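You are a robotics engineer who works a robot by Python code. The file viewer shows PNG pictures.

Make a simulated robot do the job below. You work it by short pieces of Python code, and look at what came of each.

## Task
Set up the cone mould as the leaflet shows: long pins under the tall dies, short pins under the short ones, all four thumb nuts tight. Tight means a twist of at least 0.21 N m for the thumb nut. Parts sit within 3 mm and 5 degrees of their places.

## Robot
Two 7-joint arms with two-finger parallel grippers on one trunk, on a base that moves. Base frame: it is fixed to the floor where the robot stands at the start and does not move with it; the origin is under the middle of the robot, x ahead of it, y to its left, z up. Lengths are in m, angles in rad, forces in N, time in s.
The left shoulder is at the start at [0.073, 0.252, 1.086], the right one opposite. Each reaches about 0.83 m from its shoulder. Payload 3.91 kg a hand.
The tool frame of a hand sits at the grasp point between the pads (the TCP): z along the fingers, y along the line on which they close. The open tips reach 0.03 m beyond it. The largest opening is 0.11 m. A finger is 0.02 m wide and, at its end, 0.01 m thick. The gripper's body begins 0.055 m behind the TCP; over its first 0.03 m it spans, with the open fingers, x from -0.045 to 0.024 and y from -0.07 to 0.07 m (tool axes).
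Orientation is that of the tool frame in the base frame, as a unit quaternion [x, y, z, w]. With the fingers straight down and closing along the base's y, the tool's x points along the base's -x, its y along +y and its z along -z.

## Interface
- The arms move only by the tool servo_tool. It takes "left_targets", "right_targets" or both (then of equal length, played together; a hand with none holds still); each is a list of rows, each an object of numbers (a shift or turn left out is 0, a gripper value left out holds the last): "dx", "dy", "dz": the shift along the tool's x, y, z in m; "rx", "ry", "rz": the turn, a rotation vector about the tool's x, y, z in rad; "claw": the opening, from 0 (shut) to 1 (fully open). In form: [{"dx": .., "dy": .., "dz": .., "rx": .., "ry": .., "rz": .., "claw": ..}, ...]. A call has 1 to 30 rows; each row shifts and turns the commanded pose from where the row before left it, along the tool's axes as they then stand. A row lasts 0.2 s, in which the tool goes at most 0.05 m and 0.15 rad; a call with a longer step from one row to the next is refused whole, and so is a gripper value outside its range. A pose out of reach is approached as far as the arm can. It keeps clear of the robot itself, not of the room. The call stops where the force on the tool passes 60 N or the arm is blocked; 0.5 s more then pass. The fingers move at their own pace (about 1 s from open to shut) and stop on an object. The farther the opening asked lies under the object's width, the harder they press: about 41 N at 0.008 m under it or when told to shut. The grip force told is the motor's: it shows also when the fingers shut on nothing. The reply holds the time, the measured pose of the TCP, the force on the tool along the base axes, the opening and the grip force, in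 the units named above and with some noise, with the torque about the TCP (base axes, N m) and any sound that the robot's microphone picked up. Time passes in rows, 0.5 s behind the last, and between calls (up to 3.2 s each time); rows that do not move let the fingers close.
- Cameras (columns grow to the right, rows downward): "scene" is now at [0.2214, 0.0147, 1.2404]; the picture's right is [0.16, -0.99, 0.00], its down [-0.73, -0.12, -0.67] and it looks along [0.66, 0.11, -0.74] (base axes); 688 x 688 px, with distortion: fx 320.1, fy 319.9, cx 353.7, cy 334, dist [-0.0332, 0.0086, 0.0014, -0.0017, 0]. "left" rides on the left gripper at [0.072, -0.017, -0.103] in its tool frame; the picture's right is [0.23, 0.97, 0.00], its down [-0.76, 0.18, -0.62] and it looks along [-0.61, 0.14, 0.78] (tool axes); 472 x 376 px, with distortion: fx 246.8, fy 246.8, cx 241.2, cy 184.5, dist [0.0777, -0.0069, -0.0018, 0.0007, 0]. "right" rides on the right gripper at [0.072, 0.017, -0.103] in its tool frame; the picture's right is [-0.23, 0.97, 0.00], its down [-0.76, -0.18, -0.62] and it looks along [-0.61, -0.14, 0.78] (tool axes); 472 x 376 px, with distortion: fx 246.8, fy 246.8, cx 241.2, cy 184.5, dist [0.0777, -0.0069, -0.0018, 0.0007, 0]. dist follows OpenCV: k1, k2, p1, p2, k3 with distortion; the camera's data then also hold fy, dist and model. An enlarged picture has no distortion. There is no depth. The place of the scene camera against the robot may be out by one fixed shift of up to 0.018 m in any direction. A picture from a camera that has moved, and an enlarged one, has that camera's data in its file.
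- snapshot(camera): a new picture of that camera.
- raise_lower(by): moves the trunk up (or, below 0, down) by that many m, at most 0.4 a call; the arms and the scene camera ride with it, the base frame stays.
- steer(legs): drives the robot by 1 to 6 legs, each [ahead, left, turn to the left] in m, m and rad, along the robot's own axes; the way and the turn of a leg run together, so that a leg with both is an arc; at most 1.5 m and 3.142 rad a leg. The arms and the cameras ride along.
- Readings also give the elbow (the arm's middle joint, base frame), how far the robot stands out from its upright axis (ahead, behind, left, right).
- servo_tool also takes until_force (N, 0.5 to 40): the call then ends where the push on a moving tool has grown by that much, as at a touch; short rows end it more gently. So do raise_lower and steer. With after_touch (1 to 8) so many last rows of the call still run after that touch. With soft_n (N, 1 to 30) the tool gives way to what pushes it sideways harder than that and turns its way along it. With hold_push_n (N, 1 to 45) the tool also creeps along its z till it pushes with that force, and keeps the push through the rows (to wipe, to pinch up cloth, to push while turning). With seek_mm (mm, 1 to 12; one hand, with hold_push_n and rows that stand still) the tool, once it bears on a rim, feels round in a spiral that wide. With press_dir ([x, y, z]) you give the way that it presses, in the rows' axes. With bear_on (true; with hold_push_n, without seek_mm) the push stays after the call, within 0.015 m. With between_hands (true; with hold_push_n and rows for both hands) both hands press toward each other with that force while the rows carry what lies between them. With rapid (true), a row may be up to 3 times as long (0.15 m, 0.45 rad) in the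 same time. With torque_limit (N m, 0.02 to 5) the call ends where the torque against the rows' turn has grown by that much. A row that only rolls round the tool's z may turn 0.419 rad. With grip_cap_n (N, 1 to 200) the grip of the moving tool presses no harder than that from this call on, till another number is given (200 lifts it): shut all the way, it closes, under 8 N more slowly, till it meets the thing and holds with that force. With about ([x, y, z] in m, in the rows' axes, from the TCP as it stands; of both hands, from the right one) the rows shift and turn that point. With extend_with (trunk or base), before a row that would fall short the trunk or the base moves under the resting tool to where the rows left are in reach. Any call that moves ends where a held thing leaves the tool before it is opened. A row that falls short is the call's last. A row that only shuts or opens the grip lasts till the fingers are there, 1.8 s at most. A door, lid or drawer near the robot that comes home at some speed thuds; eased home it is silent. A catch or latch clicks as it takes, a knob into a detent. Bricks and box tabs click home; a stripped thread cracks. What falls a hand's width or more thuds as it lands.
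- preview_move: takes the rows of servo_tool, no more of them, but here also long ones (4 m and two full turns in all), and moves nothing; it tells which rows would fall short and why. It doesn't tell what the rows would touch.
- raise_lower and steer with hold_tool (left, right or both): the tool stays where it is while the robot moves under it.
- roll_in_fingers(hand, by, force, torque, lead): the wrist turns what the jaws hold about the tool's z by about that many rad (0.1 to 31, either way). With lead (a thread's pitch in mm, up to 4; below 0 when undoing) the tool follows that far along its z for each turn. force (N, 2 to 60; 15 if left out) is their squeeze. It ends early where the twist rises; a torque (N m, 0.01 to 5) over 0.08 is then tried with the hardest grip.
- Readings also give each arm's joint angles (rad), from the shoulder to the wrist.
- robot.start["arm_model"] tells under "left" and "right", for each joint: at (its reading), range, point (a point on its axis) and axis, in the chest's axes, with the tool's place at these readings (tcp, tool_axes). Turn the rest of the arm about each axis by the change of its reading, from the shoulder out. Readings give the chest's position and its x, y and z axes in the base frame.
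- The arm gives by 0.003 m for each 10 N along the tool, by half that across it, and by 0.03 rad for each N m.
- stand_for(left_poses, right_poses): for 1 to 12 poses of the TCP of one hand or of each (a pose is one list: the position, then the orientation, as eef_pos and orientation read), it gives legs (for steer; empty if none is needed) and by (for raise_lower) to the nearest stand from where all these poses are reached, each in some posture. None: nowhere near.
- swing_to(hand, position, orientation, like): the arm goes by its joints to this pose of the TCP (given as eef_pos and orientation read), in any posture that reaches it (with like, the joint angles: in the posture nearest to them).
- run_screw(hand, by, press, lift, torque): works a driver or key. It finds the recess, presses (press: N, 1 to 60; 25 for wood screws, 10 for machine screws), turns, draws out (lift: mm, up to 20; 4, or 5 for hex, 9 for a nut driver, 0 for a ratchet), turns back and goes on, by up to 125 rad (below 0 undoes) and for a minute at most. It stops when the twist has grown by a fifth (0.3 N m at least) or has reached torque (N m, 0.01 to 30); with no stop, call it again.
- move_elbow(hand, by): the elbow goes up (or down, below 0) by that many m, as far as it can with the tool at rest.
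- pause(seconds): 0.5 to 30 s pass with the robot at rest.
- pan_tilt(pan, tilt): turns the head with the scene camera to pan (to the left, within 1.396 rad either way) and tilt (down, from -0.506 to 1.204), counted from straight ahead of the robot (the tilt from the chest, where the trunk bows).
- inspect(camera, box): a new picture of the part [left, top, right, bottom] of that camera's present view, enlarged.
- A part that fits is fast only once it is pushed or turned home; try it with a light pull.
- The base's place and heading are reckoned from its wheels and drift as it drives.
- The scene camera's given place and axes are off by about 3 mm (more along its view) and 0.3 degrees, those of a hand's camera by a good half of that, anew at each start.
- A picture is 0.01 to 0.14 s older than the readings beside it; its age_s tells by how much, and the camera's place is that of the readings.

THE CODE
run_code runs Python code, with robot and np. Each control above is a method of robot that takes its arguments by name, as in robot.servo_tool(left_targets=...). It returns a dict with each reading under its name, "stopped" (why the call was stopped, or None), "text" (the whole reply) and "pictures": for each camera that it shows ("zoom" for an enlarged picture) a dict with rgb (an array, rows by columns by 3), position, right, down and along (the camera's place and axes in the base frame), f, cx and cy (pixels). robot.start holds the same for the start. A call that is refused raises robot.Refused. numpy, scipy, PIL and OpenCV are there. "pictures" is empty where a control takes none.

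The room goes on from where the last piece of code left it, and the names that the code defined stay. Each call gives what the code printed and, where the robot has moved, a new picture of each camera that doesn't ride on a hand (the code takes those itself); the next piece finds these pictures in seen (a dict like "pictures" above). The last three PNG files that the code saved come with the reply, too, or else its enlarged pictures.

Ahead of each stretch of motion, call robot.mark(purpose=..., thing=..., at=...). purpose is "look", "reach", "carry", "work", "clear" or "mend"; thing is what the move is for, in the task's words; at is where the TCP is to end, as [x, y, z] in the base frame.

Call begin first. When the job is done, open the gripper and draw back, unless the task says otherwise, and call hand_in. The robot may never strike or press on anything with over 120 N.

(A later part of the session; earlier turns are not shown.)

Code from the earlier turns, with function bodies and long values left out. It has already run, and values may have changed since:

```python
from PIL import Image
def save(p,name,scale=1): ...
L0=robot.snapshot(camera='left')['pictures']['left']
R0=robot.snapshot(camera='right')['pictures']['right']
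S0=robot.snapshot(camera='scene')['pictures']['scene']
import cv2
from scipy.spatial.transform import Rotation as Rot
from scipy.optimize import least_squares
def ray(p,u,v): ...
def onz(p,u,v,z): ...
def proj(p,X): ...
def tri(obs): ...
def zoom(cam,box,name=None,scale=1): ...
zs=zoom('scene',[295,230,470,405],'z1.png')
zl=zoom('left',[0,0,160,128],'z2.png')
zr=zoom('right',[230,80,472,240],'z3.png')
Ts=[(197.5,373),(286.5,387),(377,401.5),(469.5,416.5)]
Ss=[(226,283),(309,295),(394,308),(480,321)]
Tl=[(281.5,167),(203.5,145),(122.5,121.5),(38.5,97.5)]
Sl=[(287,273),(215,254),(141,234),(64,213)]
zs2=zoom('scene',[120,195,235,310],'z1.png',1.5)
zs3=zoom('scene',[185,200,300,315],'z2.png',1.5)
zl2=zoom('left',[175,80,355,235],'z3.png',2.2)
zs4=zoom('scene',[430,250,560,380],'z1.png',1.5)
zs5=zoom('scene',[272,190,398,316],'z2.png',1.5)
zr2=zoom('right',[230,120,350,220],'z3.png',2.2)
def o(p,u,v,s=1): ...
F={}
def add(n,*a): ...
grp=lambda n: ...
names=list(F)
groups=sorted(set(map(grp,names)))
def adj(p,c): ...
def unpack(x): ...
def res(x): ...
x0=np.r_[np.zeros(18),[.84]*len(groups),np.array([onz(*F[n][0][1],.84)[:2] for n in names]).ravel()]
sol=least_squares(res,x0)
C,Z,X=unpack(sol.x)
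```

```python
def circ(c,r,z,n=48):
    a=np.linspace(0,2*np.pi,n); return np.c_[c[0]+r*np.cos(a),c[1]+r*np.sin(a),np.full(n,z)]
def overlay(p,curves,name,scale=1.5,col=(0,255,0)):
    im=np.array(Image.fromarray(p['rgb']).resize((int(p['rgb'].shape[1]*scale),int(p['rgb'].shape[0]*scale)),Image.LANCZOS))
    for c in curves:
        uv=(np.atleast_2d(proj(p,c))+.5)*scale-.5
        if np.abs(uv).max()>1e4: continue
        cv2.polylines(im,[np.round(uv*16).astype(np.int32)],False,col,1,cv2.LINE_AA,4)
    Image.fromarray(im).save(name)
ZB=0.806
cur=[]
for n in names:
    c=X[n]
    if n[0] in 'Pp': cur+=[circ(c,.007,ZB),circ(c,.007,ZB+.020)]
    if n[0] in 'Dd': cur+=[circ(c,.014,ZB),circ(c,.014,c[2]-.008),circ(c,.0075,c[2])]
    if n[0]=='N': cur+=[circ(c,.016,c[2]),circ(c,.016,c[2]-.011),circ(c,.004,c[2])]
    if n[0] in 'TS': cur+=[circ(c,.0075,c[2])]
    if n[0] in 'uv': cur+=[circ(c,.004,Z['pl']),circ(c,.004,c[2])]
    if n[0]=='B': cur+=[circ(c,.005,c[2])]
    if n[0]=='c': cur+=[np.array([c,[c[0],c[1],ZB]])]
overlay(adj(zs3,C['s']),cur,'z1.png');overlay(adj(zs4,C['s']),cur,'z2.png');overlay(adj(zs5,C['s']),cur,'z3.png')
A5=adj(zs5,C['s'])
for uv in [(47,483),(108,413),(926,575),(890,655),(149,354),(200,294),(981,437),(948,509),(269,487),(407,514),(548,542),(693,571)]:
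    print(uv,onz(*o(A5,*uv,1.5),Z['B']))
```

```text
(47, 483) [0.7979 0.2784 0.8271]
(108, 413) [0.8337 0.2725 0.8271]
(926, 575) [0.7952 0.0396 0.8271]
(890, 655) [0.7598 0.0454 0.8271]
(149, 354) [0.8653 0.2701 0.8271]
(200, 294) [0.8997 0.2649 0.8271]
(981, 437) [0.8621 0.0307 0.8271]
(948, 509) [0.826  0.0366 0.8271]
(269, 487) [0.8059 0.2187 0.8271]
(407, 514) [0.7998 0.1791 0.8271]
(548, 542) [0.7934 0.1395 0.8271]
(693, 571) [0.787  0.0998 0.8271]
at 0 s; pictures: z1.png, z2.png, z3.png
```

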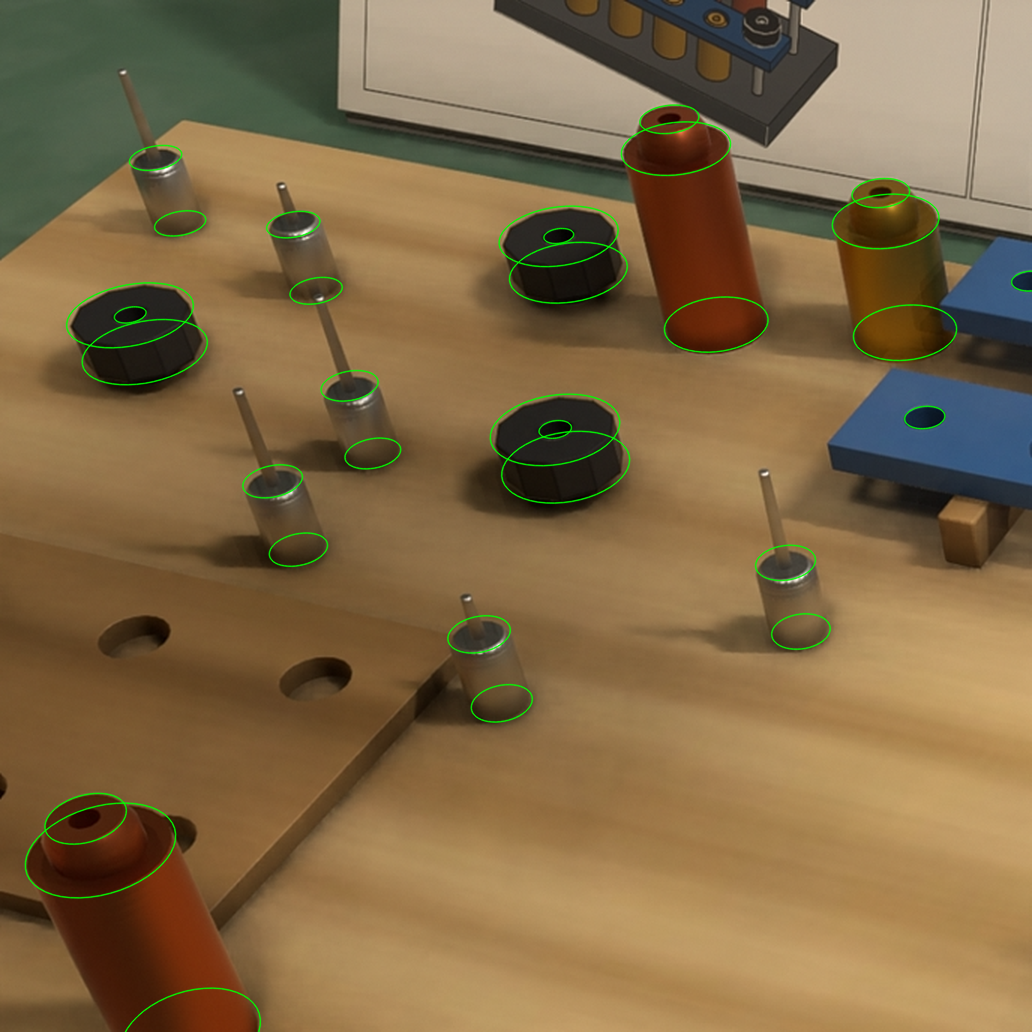

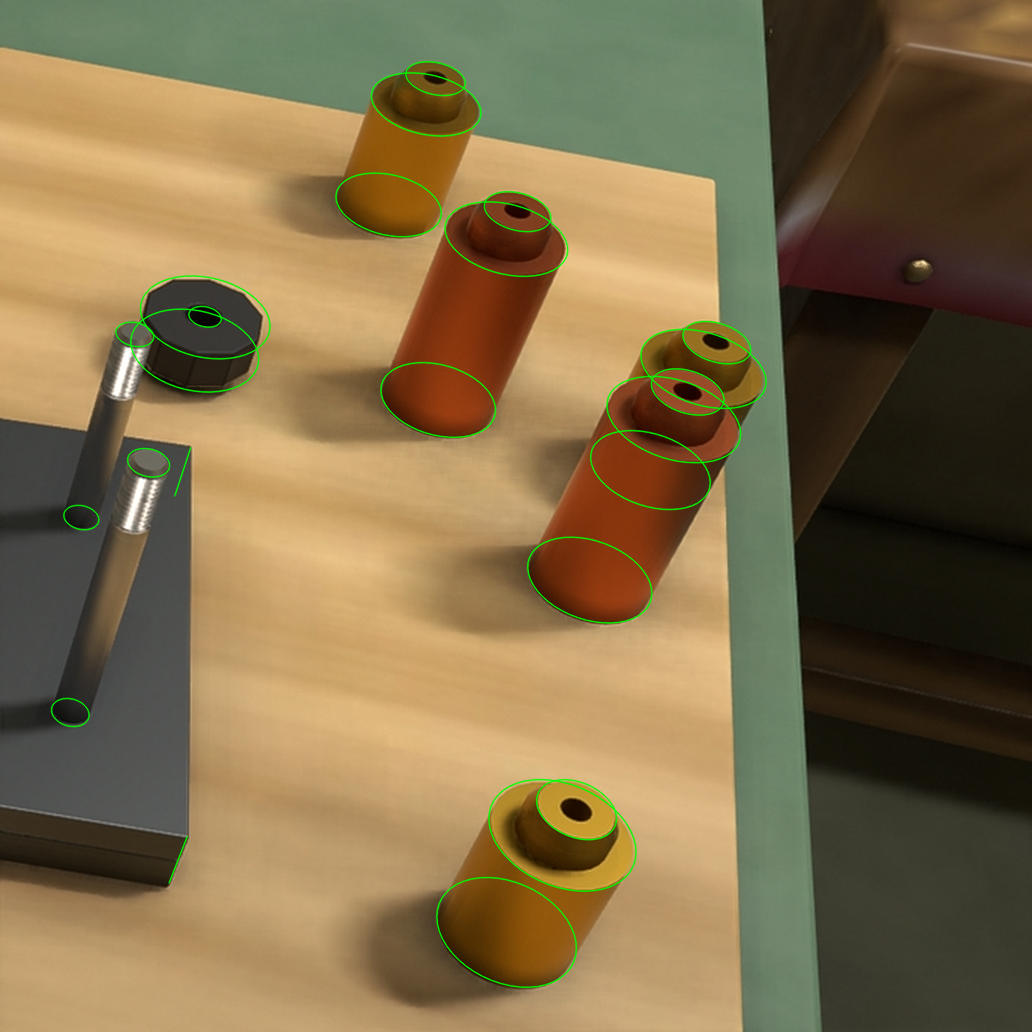

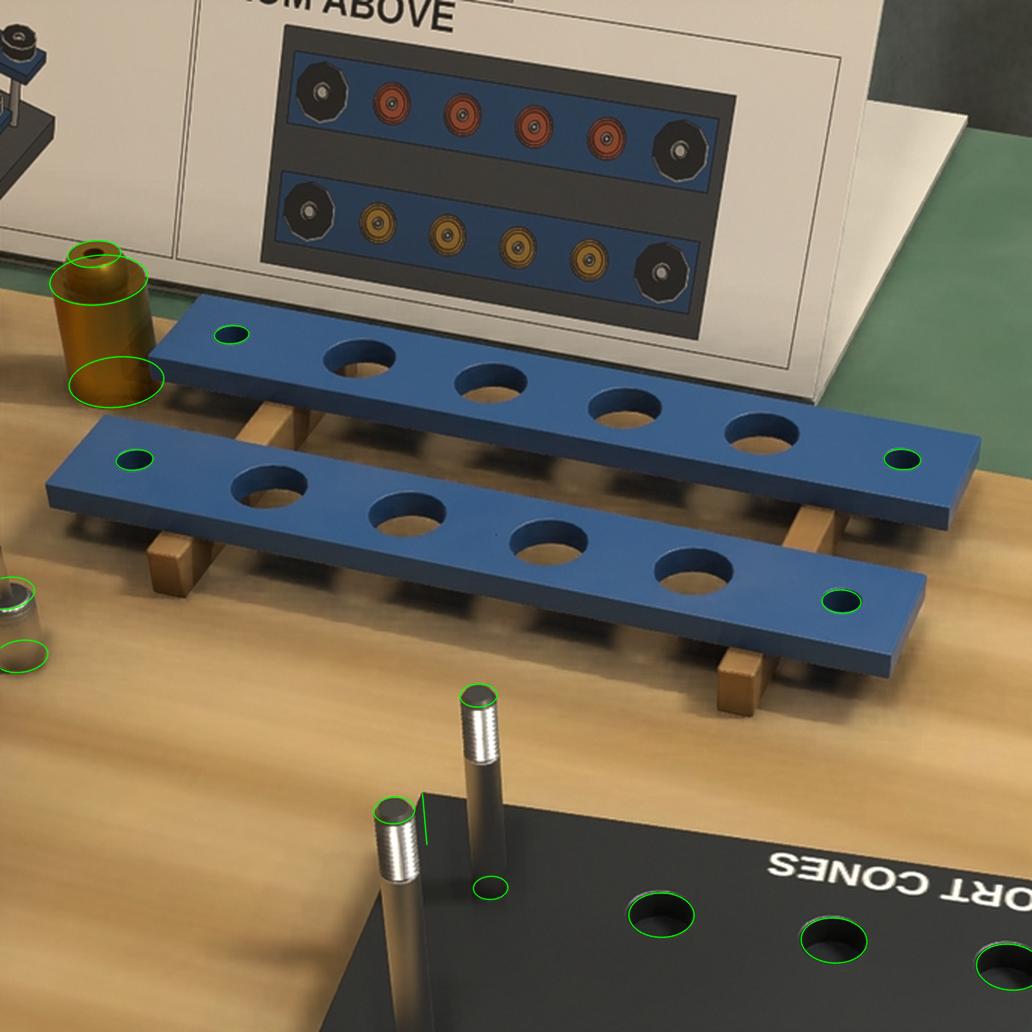

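```python
SA=adj(S0,C['s']);LA=adj(L0,C['l']);RA=adj(R0,C['r'])
print('rack foot',onz(SA,222,466,0),onz(LA,298,33,0),tri([(SA,222,466),(LA,298,33)]))
for uv in [(0,190),(0,215),(100,320),(150,380)]:
    oo,d=ray(SA,*uv); print(uv,d,np.degrees(np.arctan2(d[1],d[0])))
for uv in [(472,195),(472,215),(400,140),(350,95)]:
    oo,d=ray(LA,*uv); print('L',uv,d,np.degrees(np.arctan2(d[1],d[0])))
print('table',[onz(SA,*uv,.797) for uv in [(535,424),(50,291),(212,179),(531,230)]])
print('table leg',onz(SA,430,527,0))
print('board',[onz(SA,*uv,.806) for uv in [(524,408),(104,298),(206,233),(520,272)]])
print('leaflet',[onz(SA,*uv,.797) for uv in [(223,213),(372,238)]])
print('wheels',onz(SA,290,660,.2),onz(SA,290,660,.1),onz(SA,290,660,.3))
print('shelf beams',[(onz(SA,*uv,z)) for uv in [(92,660),(208,474)] for z in (.05,.1)])
lp=[onz(SA,*uv,.797) for uv in [(223,213),(372,238)]]
for uv in [(227,83),(397,95)]:
    print([onz(SA,*uv,z) for z in (1.0,1.05,1.1)])
zoom('scene',[0,150,300,450],'z1.png');zoom('left',[280,0,472,230],'z2.png',2);zoom('scene',[0,388,400,688],'z3.png')
```

```text
rack foot [0.5651 0.5694 0.    ] [0.564  0.5721 0.    ] (array([ 0.5654,  0.5723, -0.0046]), [1.3, 1.3])
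(0, 190) [ 0.5174  0.8085 -0.2803] 57.38478203795502
(0, 215) [ 0.4867  0.8134 -0.3187] 59.1055515518342
(100, 320) [ 0.4372  0.7025 -0.5615] 58.101004725709934
(150, 380) [ 0.3733  0.6007 -0.707 ] 58.144485606931674
L (472, 195) [ 0.325   0.757  -0.5669] 66.76561352357443
L (472, 215) [ 0.3676  0.7646 -0.5295] 64.3236983443376
L (400, 140) [ 0.277   0.6029 -0.7482] 65.3233246776764
L (350, 95) [ 0.2077  0.4351 -0.8761] 64.47885150589714
table [array([ 0.4734, -0.2124,  0.797 ]), array([0.6199, 0.7187, 0.797 ]), array([1.1888, 0.6322, 0.797 ]), array([ 1.0357, -0.3205,  0.797 ])]
table leg [ 0.4863 -0.2066  0.    ]
board [array([ 0.4922, -0.1966,  0.806 ]), array([0.6099, 0.5784, 0.806 ]), array([0.866 , 0.4881, 0.806 ]), array([ 0.8319, -0.2516,  0.806 ])]
leaflet [array([0.9832, 0.5   , 0.797 ]), array([0.9235, 0.0825, 0.797 ])]
wheels [0.1227 0.1424 0.2   ] [0.1127 0.1546 0.1   ] [0.1327 0.1303 0.3   ]
shelf beams [array([0.024 , 0.6708, 0.05  ]), array([0.0326, 0.643 , 0.1   ]), array([0.5164, 0.5843, 0.05  ]), array([0.5041, 0.5603, 0.1   ])]
[array([1.473, 0.648, 1.   ]), array([1.1987, 0.5094, 1.05  ]), array([0.9243, 0.3707, 1.1   ])]
[array([1.3974, 0.0727, 1.    ]), array([1.1397, 0.0606, 1.05  ]), array([0.882 , 0.0484, 1.1   ])]
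at 0 s; pictures: z1.png, z2.png, z3.png
```

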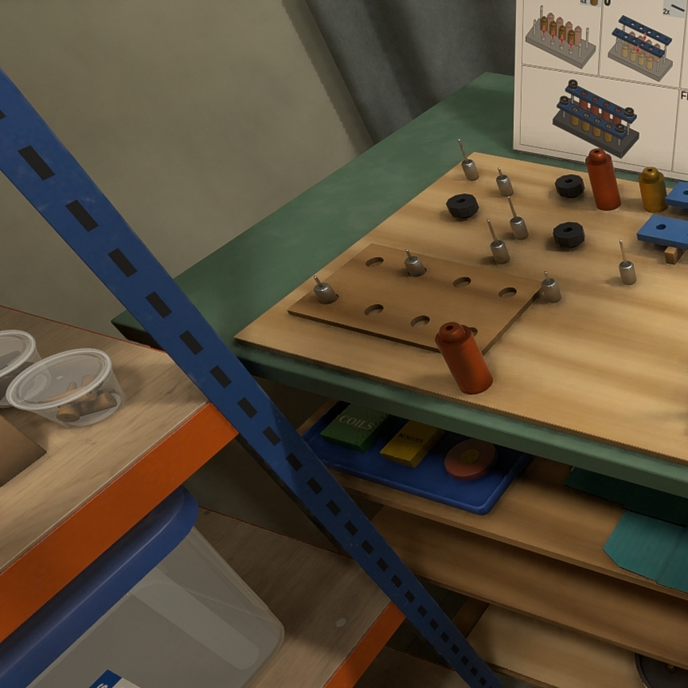

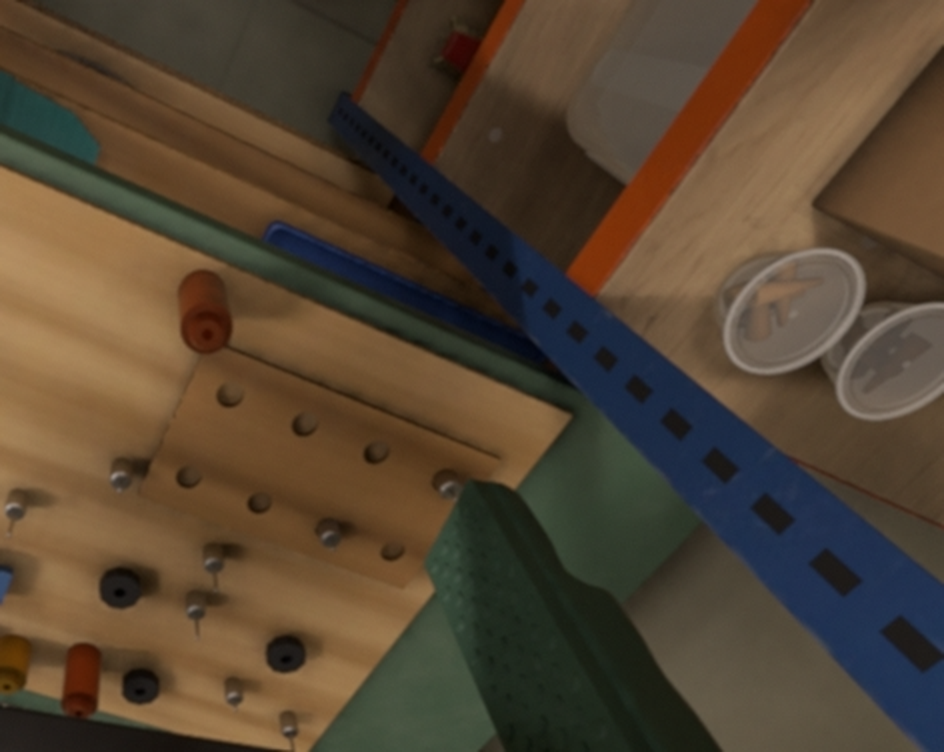

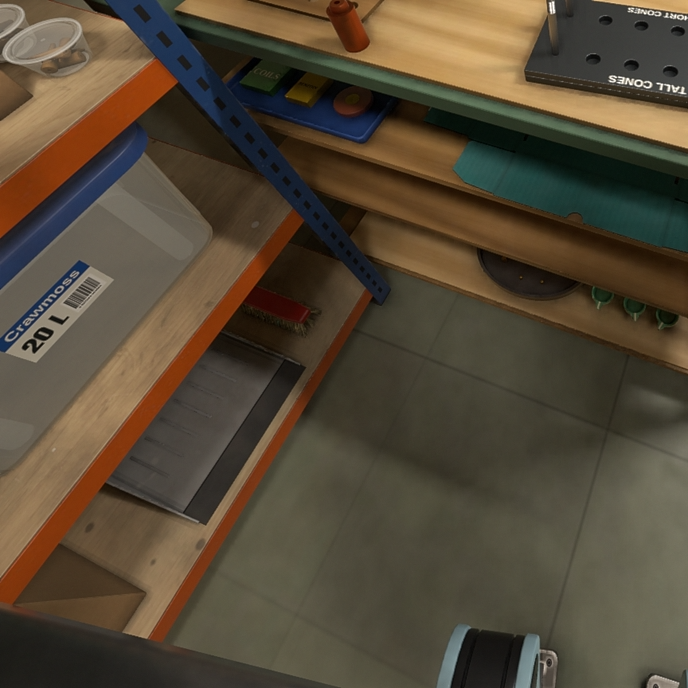

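```python
AM=robot.start['arm_model']
def Rdown(psi):
    c,s=np.cos(psi),np.sin(psi)
    return np.array([[-c,-s,0],[-s,c,0],[0,0,-1.]]).T
def quat(R): return Rot.from_matrix(R).as_quat().tolist()
def fk(h,q,cp,cA):
    m=AM[h];R=np.eye(3);t=np.zeros(3);pts=[]
    for i in range(7):
        p=np.array(m['point'][i]);a=np.array(m['axis'][i]);a=a/np.linalg.norm(a)
        pts.append(R@p+t)
        Ri=Rot.from_rotvec(a*(q[i]-m['at'][i])).as_matrix()
        t=R@(p-Ri@p)+t;R=R@Ri
    tcp=R@np.array(m['tcp'])+t;TA=R@np.array(m['tool_axes']).T
    B=np.array(cA).T
    return B@tcp+cp,B@TA,np.array([B@p+cp for p in pts])
st=robot.start
for h in('left','right'):
    p,R,pts=fk(h,st[h+'_joint angles'],np.array(st['chest position']),st['chest axes']);print(p,R,pts,sep='\n')
d=np.radians
def P(n,z,psi): return [*X[n][:2],z]+quat(Rdown(d(psi)))
lp=[P('P4',.845,0),P('p4',.845,0),P('d1',.85,0),P('D1',.86,0),P('T3',.86,-93),P('S3',.86,-93),P('T0',.86,-93),P('B2L',.85,-99),P('uR',.92,-45),P('T0',.98,-93)]
rp=[P('d2',.85,87),P('d4',.85,87),P('T0',.87,87),P('S0',.87,87),P('uR',.92,45)]
r=robot.stand_for(left_poses=lp,right_poses=rp);print({k:v for k,v in r.items() if k!='pictures'})
r=robot.stand_for(left_poses=lp);print(r['text'])
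```

```text
[0.5231 0.309  1.1731]
[[-1.      0.0004 -0.0013]
 [ 0.0004  1.      0.    ]
 [ 0.0013  0.     -1.    ]]
[[0.0732 0.182  1.0859]
 [0.0732 0.252  1.0859]
 [0.1184 0.3124 1.1512]
 [0.248  0.4354 1.3038]
 [0.3422 0.4094 1.3357]
 [0.5233 0.309  1.363 ]
 [0.5232 0.309  1.3081]]
[ 0.3983 -0.168   1.1325]
[[-1.      0.0007 -0.0002]
 [ 0.0008  1.     -0.0009]
 [ 0.0002 -0.001  -1.    ]]
[[ 0.0732 -0.182   1.0859]
 [ 0.0732 -0.252   1.0859]
 [ 0.1486 -0.3132  1.109 ]
 [ 0.3371 -0.4343  1.1794]
 [ 0.3742 -0.3553  1.2337]
 [ 0.3983 -0.1678  1.3225]
 [ 0.3983 -0.1678  1.2675]]
{'stopped': None, 'text': 'legs: None\nby: None', 'legs': None, 'by': None}
legs: [[0.15, 0.15, 0.0], [0.0, 0.0, -0.524]]
by: -0.2
at 0 s; pictures: scene
```

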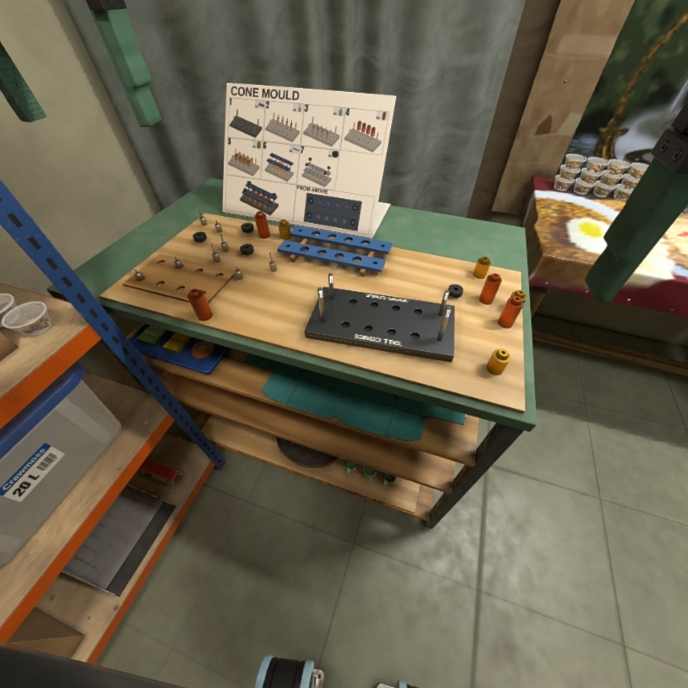

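```python
import time
def virt(pose,stand):
    sx,sy,th=stand; Rz=Rot.from_euler('z',-th)
    p=Rz.apply(np.array(pose[:3])-[sx,sy,0]); q=(Rz*Rot.from_quat(pose[3:])).as_quat()
    return [*map(float,p),*map(float,q)]
t=time.time()
for stand in [(0.25,0.03,d(-9))]:
    for i,p in enumerate(lp):
        r=robot.stand_for(left_poses=[virt(p,stand)]);print('L',i,np.array(virt(p,stand)[:3]),r['legs'],r['by'])
    for i,p in enumerate(rp):
        r=robot.stand_for(right_poses=[virt(p,stand)]);print('R',i,np.array(virt(p,stand)[:3]),r['legs'],r['by'])
print(time.time()-t)
```

```text
L 0 [0.5705 0.5772 0.845 ] [[0.075, 0.075, 0.0]] 0.0
L 1 [0.3371 0.5646 0.845 ] [] 0.0
L 2 [0.5844 0.3545 0.85  ] [] -0.1
L 3 [0.2912 0.3756 0.86  ] [] 0.1
L 4 [ 0.3495 -0.0051  0.86  ] [] 0.0
L 5 [0.4094 0.0012 0.86  ] [] 0.0
L 6 [0.3366 0.1147 0.86  ] [] 0.0
L 7 [0.5874 0.3156 0.85  ] [] -0.1
L 8 [ 0.353 -0.045  0.92 ] [] 0.0
L 9 [0.3366 0.1147 0.98  ] [] 0.0
R 0 [ 0.3362 -0.1413  0.85  ] [] 0.0
R 1 [ 0.5802 -0.1029  0.85  ] [] -0.1
R 2 [0.3366 0.1147 0.87  ] [] 0.0
R 3 [0.3968 0.1212 0.87  ] [] 0.0
R 4 [ 0.353 -0.045  0.92 ] [] 0.0
5.41820502281189
at 0 s; pictures: scene
```

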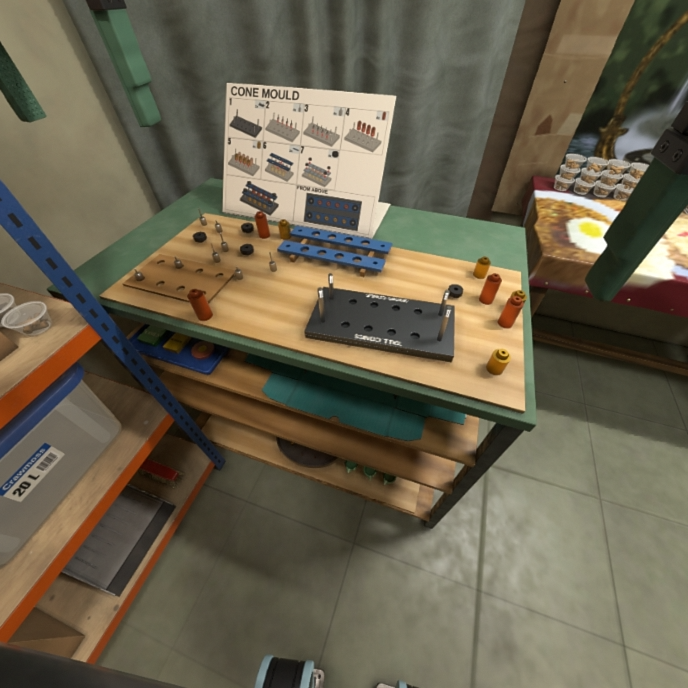

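```python
def row_between(p0,R0,p1,R1,claw=None):
    dp=R0.T@(np.array(p1)-p0); rv=Rot.from_matrix(R0.T@R1).as_rotvec()
    r=dict(dx=float(dp[0]),dy=float(dp[1]),dz=float(dp[2]),rx=float(rv[0]),ry=float(rv[1]),rz=float(rv[2]))
    if claw is not None: r['claw']=float(claw)
    return r
def pose_of(r,h): return np.array(r[h+'_eef_pos']),Rot.from_quat(r[h+'_orientation']).as_matrix()
def prev(h,poses,stand,r0):
    p0,R0=pose_of(r0,h);rows=[]
    for ps in poses:
        v=virt(ps,stand);p1=np.array(v[:3]);R1=Rot.from_quat(v[3:]).as_matrix()
        rows.append(row_between(p0,R0,p1,R1));p0,R0=p1,R1
    return robot.preview_move(**{h+'_targets':rows})
stand=(0.28,0.03,d(-9))
r=prev('left',[P('P1',.845,0),P('T3',.95,-45),P('T3',.86,-45),P('T3',.95,-45),P('P4',.95,0),P('P4',.845,0),P('p4',.845,0),P('d1',.85,0),P('D1',.86,0),P('T0',.98,-93),P('T3',.86,-93),P('B2L',.85,-99)],stand,st)
print(r['text'],r.keys())
r=prev('right',[P('d2',.85,87),P('d4',.85,87),P('T0',.98,87),P('T0',.87,87),P('uR',.92,45)],stand,st)
print(r['text'])
```

```text
left hand would fall short: row 2, 3, 4, 5, 9, 10, 11, 12 (row 2: joint 2 at its end (1 is at the shoulder); short by 0.123 m and 0.262 rad; another posture of the arm reaches the last pose; with extend_with the robot looks for a place from which the rows are in reach) dict_keys(['stopped', 'text', 'left hand would fall short', 'pictures'])
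right hand would fall short: row 2, 3 (row 2: joint 7 at its end (1 is at the shoulder); short by 0.235 m and 0.0 rad; another posture of the arm reaches the last pose; with extend_with the robot looks for a place from which the rows are in reach)
at 0 s; pictures: scene
```

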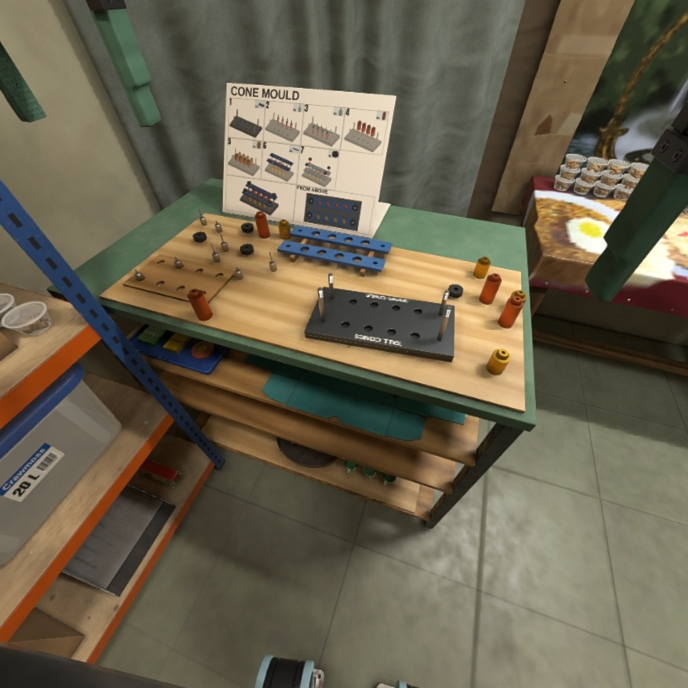

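```python
CP=np.array(st['chest position']);CA=np.array(st['chest axes'])
def _rod(a,t):
    K=np.array([[0,-a[2],a[1]],[a[2],0,-a[0]],[-a[1],a[0],0]]);return np.eye(3)+np.sin(t)*K+(1-np.cos(t))*K@K
_M={h:(np.array(AM[h]['point']),np.array([np.array(a)/np.linalg.norm(a) for a in AM[h]['axis']]),np.array(AM[h]['at']),np.array(AM[h]['range'])) for h in AM}
def fkj(h,q,cp=CP,cA=CA):
    Pn,Ax,at,_=_M[h];B=np.array(cA).T;R=B.copy();t=np.array(cp,float);pts=[];axs=[]
    for i in range(7):
        pts.append(R@Pn[i]+t);axs.append(R@Ax[i]);Ri=_rod(Ax[i],q[i]-at[i]);t=R@(Pn[i]-Ri@Pn[i])+t;R=R@Ri
    return R@np.array(AM[h]['tcp'])+t,R@np.array(AM[h]['tool_axes']).T,np.array(pts),np.array(axs)
def ik(h,p,R,q0,cp=CP,cA=CA,it=60):
    q=np.array(q0,float);rg=_M[h][3]
    for _ in range(it):
        t,Rt,pts,axs=fkj(h,q,cp,cA)
        e=np.r_[p-t,0.3*Rot.from_matrix(R@Rt.T).as_rotvec()]
        if np.linalg.norm(e)<3e-4: return q,pts
        J=np.r_[np.cross(axs,t-pts).T,0.3*axs.T]
        dq=J.T@np.linalg.solve(J@J.T+1e-4*np.eye(6),e); dq*=min(1,0.4/np.abs(dq).max())
        q=np.clip(q+dq,rg[:,0],rg[:,1])
    return None,None
rng=np.random.default_rng(0)
def unv(pt,stand): return Rot.from_euler('z',stand[2]).apply(pt)+[stand[0],stand[1],0]
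def sols(h,pose,stand,n=60,cp=CP):
    v=virt(pose,stand);p=np.array(v[:3]);R=Rot.from_quat(v[3:]).as_matrix();rg=_M[h][3];out=[]
    for _ in range(n):
        q,pts=ik(h,p,R,rng.uniform(rg[:,0],rg[:,1]),cp)
        if q is not None: out.append((np.minimum(q-rg[:,0],rg[:,1]-q).min(),q,unv(pts[3],stand)))
    return out
for h,lst in(('left',[('P4',.845,0),('p4',.845,0),('P1',.845,0),('D1',.86,-45),('T3',.86,-93),('T0',.96,-93)]),('right',[('d2',.85,45),('d4',.85,45),('T0',.87,87),('T0',.87,-93)])):
  for a in lst:
    print(h,a)
    ss=sols(h,P(*a),stand)
    best={}
    for m,q,e in ss:
        k=(q[1]>np.pi/2,q[5]>0)
        if k not in best or m>best[k][0]: best[k]=(m,q,e)
    for k in sorted(best): print('   ',[int(i) for i in k],round(best[k][0],2),best[k][1].round(2),best[k][2].round(3))
```

```text
left ('P4', 0.845, 0)
    [0, 0] 0.48 [ 2.22  0.08  1.92  1.15 -1.82 -1.3  -1.03] [0.725 0.271 1.111]
    [0, 1] 0.34 [1.87 0.06 1.37 1.16 1.88 1.67 2.12] [0.718 0.265 1.014]
    [1, 0] 0.47 [-0.65  2.09  0.74  1.15  1.97 -1.21  0.11] [0.611 0.515 1.133]
    [1, 1] 0.07 [-0.45  2.44 -0.04  1.16 -0.41  0.92  2.93] [0.652 0.444 1.2  ]
left ('p4', 0.845, 0)
    [0, 0] 0.4 [-0.53  1.21  1.05  2.03  1.4  -1.61  0.29] [0.369 0.596 1.028]
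    [0, 1] 0.17 [ 1.72 -0.04  1.44  2.03  1.88  1.83  1.38] [0.701 0.236 0.964]
    [1, 0] 0.49 [ 1.13  1.94 -1.02  2.03  1.69 -1.09  0.31] [0.401 0.589 1.175]
    [1, 1] 0.18 [ 1.85  1.87 -1.54  2.03 -1.6   1.35 -2.82] [0.378 0.601 1.104]
left ('P1', 0.845, 0)
    [0, 0] 0.38 [ 1.83  1.17 -1.41  2.14  1.43 -1.54  1.11] [0.587 0.536 1.048]
    [0, 1] 0.38 [ 2.39  1.13 -2.07  2.14 -1.6   1.3  -2.01] [0.597 0.529 1.118]
    [1, 0] 0.38 [-0.38  2.18  0.58  2.14  1.67 -1.03  1.12] [0.608 0.499 1.191]
    [1, 1] 0.38 [-0.68  2.03  0.98  2.14 -1.58  1.26 -2.01] [0.599 0.526 1.129]
left ('D1', 0.86, -45)
left ('T3', 0.86, -93)
    [0, 0] 0.38 [ 2.02  0.19 -1.62  2.14  1.47 -1.56  0.48] [0.724 0.25  1.057]
    [0, 1] 0.35 [ 2.35  0.14 -1.88  2.14 -1.51  1.21 -2.66] [0.717 0.233 1.156]
left ('T0', 0.96, -93)
    [0, 0] 0.09 [ 2.18  0.58 -1.38  2.43  1.78 -1.68  0.4 ] [0.706 0.378 1.112]
    [0, 1] 0.09 [ 2.74  0.54 -1.92  2.43 -1.19  1.19 -2.89] [0.659 0.375 1.255]
    [1, 0] 0.02 [-0.65  2.55  1.46  2.43  1.86 -1.4   0.33] [0.686 0.384 1.193]
    [1, 1] 0.02 [-0.62  2.55  1.44  2.43 -1.27  1.38 -2.82] [0.684 0.384 1.199]
right ('d2', 0.85, 45)
    [0, 0] 0.01 [ 2.58  0.55 -2.23  2.5   1.5  -1.02  0.89] [ 0.558 -0.424  1.203]
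    [0, 1] 0.01 [ 2.58  0.55 -2.23  2.5  -1.64  1.01 -2.25] [ 0.558 -0.424  1.204]
    [1, 0] 0.01 [-0.67  2.53  1.01  2.5   1.48 -1.13  0.88] [ 0.557 -0.44   1.174]
    [1, 1] 0.0 [-1.15  2.41  1.5   2.5  -1.75  1.55 -2.31] [ 0.543 -0.47   1.052]
right ('d4', 0.85, 45)
    [0, 0] 0.61 [ 2.14  0.43 -1.76  1.54  1.61 -1.4   0.16] [ 0.606 -0.391  1.091]
    [0, 1] 0.02 [ 2.02  0.44 -1.59  1.54 -1.64  1.51 -2.98] [ 0.603 -0.394  1.059]
right ('T0', 0.87, 87)
    [0, 0] 0.21 [ 1.82 -0.12 -1.45  1.86  1.34 -1.8   0.26] [ 0.634 -0.21   0.997]
    [0, 1] 0.04 [ 2.63 -0.26 -2.    1.86 -1.14  0.93 -2.96] [ 0.605 -0.165  1.234]
right ('T0', 0.87, -93)
    [0, 0] 0.11 [ 1.76 -0.13 -1.41  1.86  1.29 -1.86 -2.9 ] [ 0.629 -0.206  0.981]
    [0, 1] 0.28 [ 2.1  -0.12 -1.65  1.86 -1.59  1.5   0.3 ] [ 0.647 -0.214  1.083]
at 0 s; pictures: none, as the robot has not moved
```

```python
RC=np.array([0.572,0.565]);RU=np.array([-0.988,0.156]);RN=np.array([0.156,0.988])
def rackd(p):
    v=np.atleast_2d(p)[:,:2]-RC; a=np.maximum(-(v@RU),0); b=np.maximum(-(v@RN),0)
    dd=np.hypot(a,b); return np.where(dd>0,dd,-np.minimum(v@RU,v@RN))
def armclear(pts,stand):
    W=unv(pts,stand);t=np.linspace(0,1,15)[:,None]
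    return min((rackd(W[3])-0.075).min(),(rackd(W[4]+t*(W[5]-W[4]))-0.052).min())
def sweep(h,pose,stand,q0,step=0.05):
    v=virt(pose,stand);p=np.array(v[:3]);R=Rot.from_quat(v[3:]).as_matrix();rg=_M[h][3]
    q,pts=ik(h,p,R,q0,it=200)
    if q is None: return []
    out=[]
    for sg in(-1,1):
        qq=q.copy();prevn=None;o_=[]
        for _ in range(120):
            t,Rt,pts,axs=fkj(h,qq);J=np.r_[np.cross(axs,t-pts).T,axs.T];n=np.linalg.svd(J)[2][-1]
            n=n*(np.sign(n@prevn) if prevn is not None else sg*np.sign(n[2]));prevn=n
            o_.append((qq,pts));q2=qq+step*n
            if np.any(q2<rg[:,0]) or np.any(q2>rg[:,1]): break
            qq,_p=ik(h,p,R,q2)
            if qq is None: break
        out=o_[::-1] if sg<0 else out+o_[1:]
    return out
stand=(0.234,0.007,d(-9))
for a in [('p4',.845,0),('p3',.845,0),('P2',.845,0),('P4',.845,0),('N3',.845,0),('D1',.86,0),('P1',.845,0),('T0',.86,-45),('T3',.86,-45),('uL',.95,-45)]:
    sw=sweep('left',P(*a),stand,[2.1,0.9,-1.8,1.8,1.5,-1.3,0.5]);print(a,len(sw))
    for q,pts in sw[::max(1,len(sw)//5)]: print('    ',q.round(2),unv(pts[3],stand).round(3),round(armclear(pts,stand),3))
```

```text
('p4', 0.845, 0) 94
     [ 2.97  1.86 -2.38  1.83  1.37 -1.65  0.21] [0.365 0.571 1.016] -0.049
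     [ 2.28  1.75 -1.87  1.83  1.51 -1.46  0.24] [0.368 0.578 1.072] -0.056
     [ 1.6   1.75 -1.3   1.83  1.6  -1.33  0.24] [0.375 0.577 1.108] -0.056
     [ 0.92  1.85 -0.78  1.83  1.74 -1.14  0.22] [0.391 0.567 1.159] -0.05
     [ 0.35  2.14 -0.58  1.83  2.12 -0.77  0.05] [0.446 0.521 1.245] -0.027
     [ 0.06  2.42 -0.64  1.83  2.73 -0.53 -0.4 ] [0.511 0.455 1.286] 0.014
('p3', 0.845, 0) 86
     [ 2.9   1.55 -2.53  1.8   1.55 -1.4   0.4 ] [0.432 0.567 1.087] -0.055
     [ 2.31  1.56 -1.92  1.8   1.54 -1.42  0.4 ] [0.432 0.567 1.082] -0.055
     [ 1.71  1.56 -1.32  1.8   1.53 -1.43  0.4 ] [0.431 0.567 1.08 ] -0.055
     [ 1.11  1.55 -0.71  1.8   1.52 -1.44  0.4 ] [0.431 0.567 1.076] -0.055
     [ 0.57  1.47 -0.09  1.8   1.46 -1.53  0.39] [0.428 0.566 1.05 ] -0.054
     [ 0.66  1.02  0.22  1.8   1.07 -1.99  0.25] [0.439 0.52  0.922] -0.01
('P2', 0.845, 0) 69
     [ 2.78  1.26 -2.55  1.78  1.7  -1.21  0.56] [0.5   0.536 1.14 ] -0.035
     [ 2.4   1.35 -2.07  1.78  1.59 -1.35  0.57] [0.492 0.545 1.101] -0.042
     [ 1.99  1.38 -1.59  1.78  1.52 -1.45  0.57] [0.488 0.547 1.074] -0.044
     [ 1.57  1.36 -1.1   1.78  1.45 -1.54  0.56] [0.485 0.546 1.048] -0.042
     [ 1.19  1.27 -0.61  1.78  1.35 -1.68  0.54] [0.483 0.539 1.009] -0.036
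     [ 0.95  1.04 -0.18  1.78  1.13 -1.92  0.45] [0.486 0.511 0.94 ] -0.008
('P4', 0.845, 0) 141
     [ 2.36  0.82 -2.56  0.72  2.33 -1.22 -0.18] [0.616 0.437 1.12 ] 0.06
     [ 1.98  0.94 -1.51  0.72  1.55 -1.49 -0.07] [0.6   0.459 1.061] 0.035
     [ 1.63  0.79 -0.46  0.72  0.78 -1.76 -0.19] [0.607 0.434 0.999] 0.061
     [ 1.63  0.49  0.43  0.72 -0.19 -1.86 -0.51] [0.637 0.367 0.977] 0.133
     [ 1.89  0.27  1.28  0.72 -1.17 -1.63 -0.79] [0.668 0.312 1.027] 0.195
     [ 2.23  0.32  2.15  0.72 -2.14 -1.28 -0.76] [0.67  0.324 1.109] 0.185
('N3', 0.845, 0) 69
     [ 2.63  1.09 -2.56  1.3   1.96 -1.16  0.17] [0.547 0.504 1.148] -0.011
     [ 2.34  1.2  -2.07  1.3   1.73 -1.32  0.22] [0.535 0.519 1.105] -0.024
     [ 1.99  1.23 -1.57  1.3   1.56 -1.46  0.23] [0.529 0.523 1.07 ] -0.027
     [ 1.64  1.2  -1.06  1.3   1.4  -1.59  0.21] [0.527 0.521 1.034] -0.024
     [ 1.35  1.09 -0.57  1.3   1.17 -1.76  0.16] [0.529 0.506 0.989] -0.01
     [ 1.21  0.88 -0.14  1.3   0.84 -1.96  0.03] [0.541 0.471 0.937] 0.023
('D1', 0.86, 0) 87
     [ 2.96  1.8  -2.47  2.44  1.41 -1.66  0.88] [0.378 0.572 1.028] -0.052
     [ 2.33  1.71 -1.92  2.44  1.45 -1.51  0.9 ] [0.382 0.576 1.072] -0.057
     [ 1.71  1.71 -1.35  2.44  1.48 -1.42  0.91] [0.386 0.576 1.098] -0.057
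     [ 1.09  1.76 -0.79  2.44  1.51 -1.3   0.92] [0.393 0.572 1.133] -0.054
     [ 0.53  2.05 -0.4   2.44  1.6  -0.95  0.92] [0.421 0.538 1.227] -0.024
     [ 0.22  2.52 -0.41  2.44  1.85 -0.41  0.79] [0.484 0.428 1.328] 0.074
('P1', 0.845, 0) 59
     [ 2.72  0.95 -2.54  1.95  1.76 -1.04  0.94] [0.568 0.473 1.186] 0.017
     [ 2.46  1.09 -2.16  1.95  1.62 -1.25  0.97] [0.559 0.497 1.13 ] -0.006
     [ 2.14  1.15 -1.76  1.95  1.52 -1.41  0.97] [0.553 0.506 1.085] -0.014
     [ 1.8   1.14 -1.36  1.95  1.43 -1.56  0.95] [0.548 0.507 1.043] -0.014
     [ 1.49  1.08 -0.96  1.95  1.33 -1.72  0.92] [0.543 0.499 0.997] -0.006
     [ 1.22  0.94 -0.58  1.95  1.18 -1.92  0.85] [0.537 0.476 0.939] 0.018
('T0', 0.86, -45) 55
     [ 2.91  0.23 -2.56  2.36  1.85 -0.56  0.93] [0.597 0.264 1.305] 0.227
     [ 2.7   0.47 -2.33  2.36  1.67 -0.89  1.03] [0.629 0.331 1.241] 0.166
     [ 2.43  0.63 -2.04  2.36  1.56 -1.2   1.04] [0.644 0.375 1.162] 0.128
     [ 2.11  0.71 -1.71  2.36  1.48 -1.48  1.03] [0.644 0.394 1.082] 0.11
     [ 1.78  0.7  -1.36  2.36  1.39 -1.74  0.99] [0.633 0.394 1.004] 0.106
('T3', 0.86, -45) 60
     [ 2.96 -0.2  -2.46  2.1   2.41 -0.47  0.69] [0.559 0.126 1.314] 0.364
     [ 2.79 -0.02 -2.32  2.1   2.03 -0.68  0.98] [0.608 0.175 1.281] 0.317
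     [ 2.54  0.17 -2.08  2.1   1.76 -1.    1.13] [0.655 0.227 1.211] 0.274
     [ 2.22  0.29 -1.79  2.1   1.57 -1.35  1.17] [0.678 0.26  1.117] 0.248
     [ 1.89  0.31 -1.48  2.1   1.4  -1.69  1.14] [0.672 0.267 1.017] 0.239
('uL', 0.95, -45) 43
     [ 2.96  0.69 -2.29  2.41  1.97 -1.07  0.76] [0.567 0.405 1.278] 0.085
     [ 2.75  0.79 -2.05  2.41  1.88 -1.26  0.83] [0.588 0.427 1.226] 0.064
     [ 2.52  0.85 -1.8   2.41  1.81 -1.43  0.88] [0.603 0.438 1.176] 0.056
     [ 2.27  0.87 -1.54  2.41  1.76 -1.6   0.92] [0.614 0.439 1.126] 0.058
     [ 2.03  0.84 -1.28  2.41  1.72 -1.77  0.95] [0.622 0.433 1.076] 0.067
     [ 1.8   0.77 -1.02  2.41  1.67 -1.95  0.97] [0.626 0.416 1.023] 0.084
at 0 s; pictures: none, as the robot has not moved
```

```python
p0,R0_=pose_of(st,'right')
for x in (0.68,0.70,0.72,0.75,0.78,0.82,0.86,0.9,0.95):
    r=robot.preview_move(right_targets=[row_between(p0,R0_,np.array([x,-0.252,0.845]),Rdown(-0.8))]);print(x,r['text'])
```

```text
0.68 every row is in reach
0.7 every row is in reach
0.72 right hand would fall short: row 1 (row 1: the arm is stretched; short by 0.006 m and 0.017 rad; the last pose is in reach with the trunk moved by -0.05 m; with extend_with the robot looks for a place from which the rows are in reach)
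0.75 right hand would fall short: row 1 (row 1: the arm is stretched; short by 0.043 m and 0.07 rad; no clear posture reaches the last pose from here; it does with the base 0.1 m ahead and 0.0 to the left; it does with the tool turned by [0.0, -0.524, 0.0] rad about the base axes; with extend_with the robot looks for a place from which the rows are in reach)
0.78 right hand would fall short: row 1 (row 1: the arm is stretched; short by 0.08 m and 0.14 rad; no clear posture reaches the last pose from here; it does with the base 0.1 m ahead and 0.0 to the left and the trunk moved by -0.15; with extend_with the robot looks for a place from which the rows are in reach)
0.82 right hand would fall short: row 1 (row 1: the arm is stretched; short by 0.126 m and 0.192 rad; no clear posture reaches the last pose from here; it does with the base 0.2 m ahead and 0.0 to the left; with extend_with the robot looks for a place from which the rows are in reach)
0.86 right hand would fall short: row 1 (row 1: the arm is stretched; short by 0.173 m and 0.262 rad; no clear posture reaches the last pose from here; it does with the base 0.2 m ahead and 0.0 to the left; with extend_with the robot looks for a place from which the rows are in reach)
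0.9 right hand would fall short: row 1 (row 1: the arm is stretched; short by 0.217 m and 0.297 rad; no clear posture reaches the last pose from here; it does with the base 0.3 m ahead and 0.0 to the left; with extend_with the robot looks for a place from which the rows are in reach)
0.95 right hand would fall short: row 1 (row 1: the arm is stretched; short by 0.271 m and 0.349 rad; no clear posture reaches the last pose from here; it does with the base 0.3 m ahead and 0.0 to the left; with extend_with the robot looks for a place from which the rows are in reach)
at 0 s; pictures: scene
```

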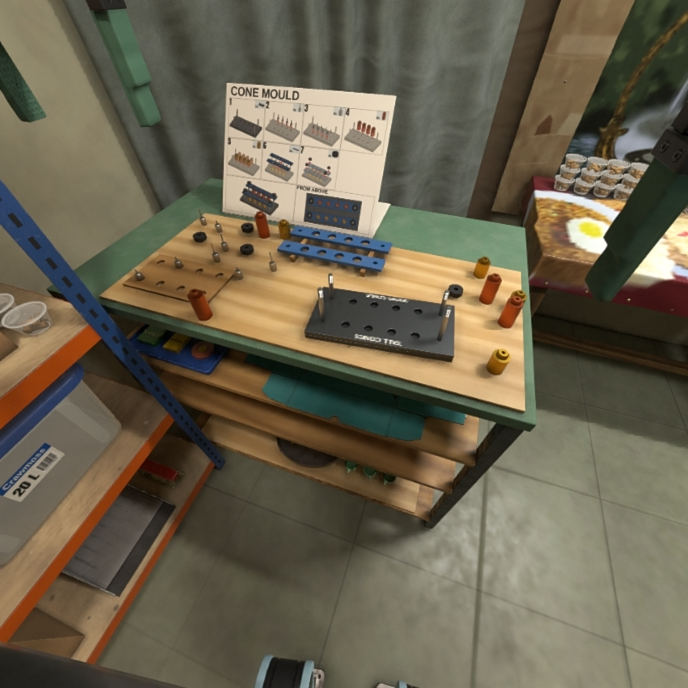

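```python
robot.mark(purpose='reach',thing='long pin',at=[0.75,0.274,0.93])
r=robot.steer(legs=[[0.26,-0.099,0.0]]);print(r['text'])
r=robot.pan_tilt(pan=0.45,tilt=1.0);print(r['text']);last=r
L1=robot.snapshot(camera='left')['pictures']['left']; R1=robot.snapshot(camera='right')['pictures']['right']
save(L1,'l.png',2);save(R1,'r.png',2)
```

```text
time_s: 6.4
left_eef_pos: [0.7394, 0.2265, 1.173]
left_orientation: [-0.001, 1.0, -0.001, 0.001]
left_contact_force: [0.2, 0.7, 0.0]
left_torque: [0.01, 0.02, -0.01]
left_gripper_width: 0.1097
left_finger_force: 0.0
left_joint angles: [-0.07, 2.491, 0.864, 1.382, 2.274, -1.703, 0.506]
left_elbow: [0.4658, 0.3511, 1.3046]
right_eef_pos: [0.6156, -0.2507, 1.133]
right_orientation: [-0.001, 1.0, 0.001, 0.0]
right_contact_force: [0.0, -0.5, 0.2]
right_torque: [0.01, -0.01, 0.02]
right_gripper_width: 0.1102
right_finger_force: 0.1
right_joint angles: [2.405, 0.66, -1.159, 1.944, -1.094, 2.011, -1.698]
right_elbow: [0.557, -0.5171, 1.1808]
trunk travel left (down, up): [-0.35, 0.164]
robot x, y, heading: [0.2165, -0.0863, -0.002]
stands out: [0.573, 0.306, 0.516, 0.507]
chest position: [0.2726, -0.0844, 1.0964]
chest axes: [[0.8595, 0.0012, -0.5112], [-0.0014, 1.0, 0.0], [0.5112, 0.0007, 0.8595]]
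head pan, tilt: [0.162, 0.84]
stops so far: 1
stopped in leg 1: the robot was blocked (the scanner: something stands in the base's way); the commanded pose is now the measured one
time_s: 7.6
left_eef_pos: [0.7394, 0.2265, 1.173]
left_orientation: [-0.001, 1.0, -0.001, 0.001]
left_contact_force: [0.5, 0.3, 0.2]
left_torque: [0.03, 0.0, -0.01]
left_gripper_width: 0.1097
left_finger_force: 0.0
left_joint angles: [-0.07, 2.491, 0.864, 1.382, 2.274, -1.703, 0.506]
left_elbow: [0.4658, 0.3511, 1.3046]
right_eef_pos: [0.6156, -0.2507, 1.133]
right_orientation: [-0.001, 1.0, 0.001, 0.0]
right_contact_force: [0.2, 0.7, 0.7]
right_torque: [-0.01, 0.0, -0.02]
right_gripper_width: 0.1102
right_finger_force: 0.0
right_joint angles: [2.405, 0.66, -1.159, 1.944, -1.094, 2.011, -1.698]
right_elbow: [0.557, -0.5171, 1.1808]
trunk travel left (down, up): [-0.35, 0.164]
robot x, y, heading: [0.2165, -0.0863, -0.002]
stands out: [0.573, 0.306, 0.516, 0.507]
chest position: [0.2727, -0.0844, 1.0964]
chest axes: [[0.8595, 0.0012, -0.5112], [-0.0014, 1.0, 0.0], [0.5112, 0.0007, 0.8595]]
head pan, tilt: [0.45, 1.0]
stops so far: 1
at 8 s; pictures: scene, l.png, r.png
```

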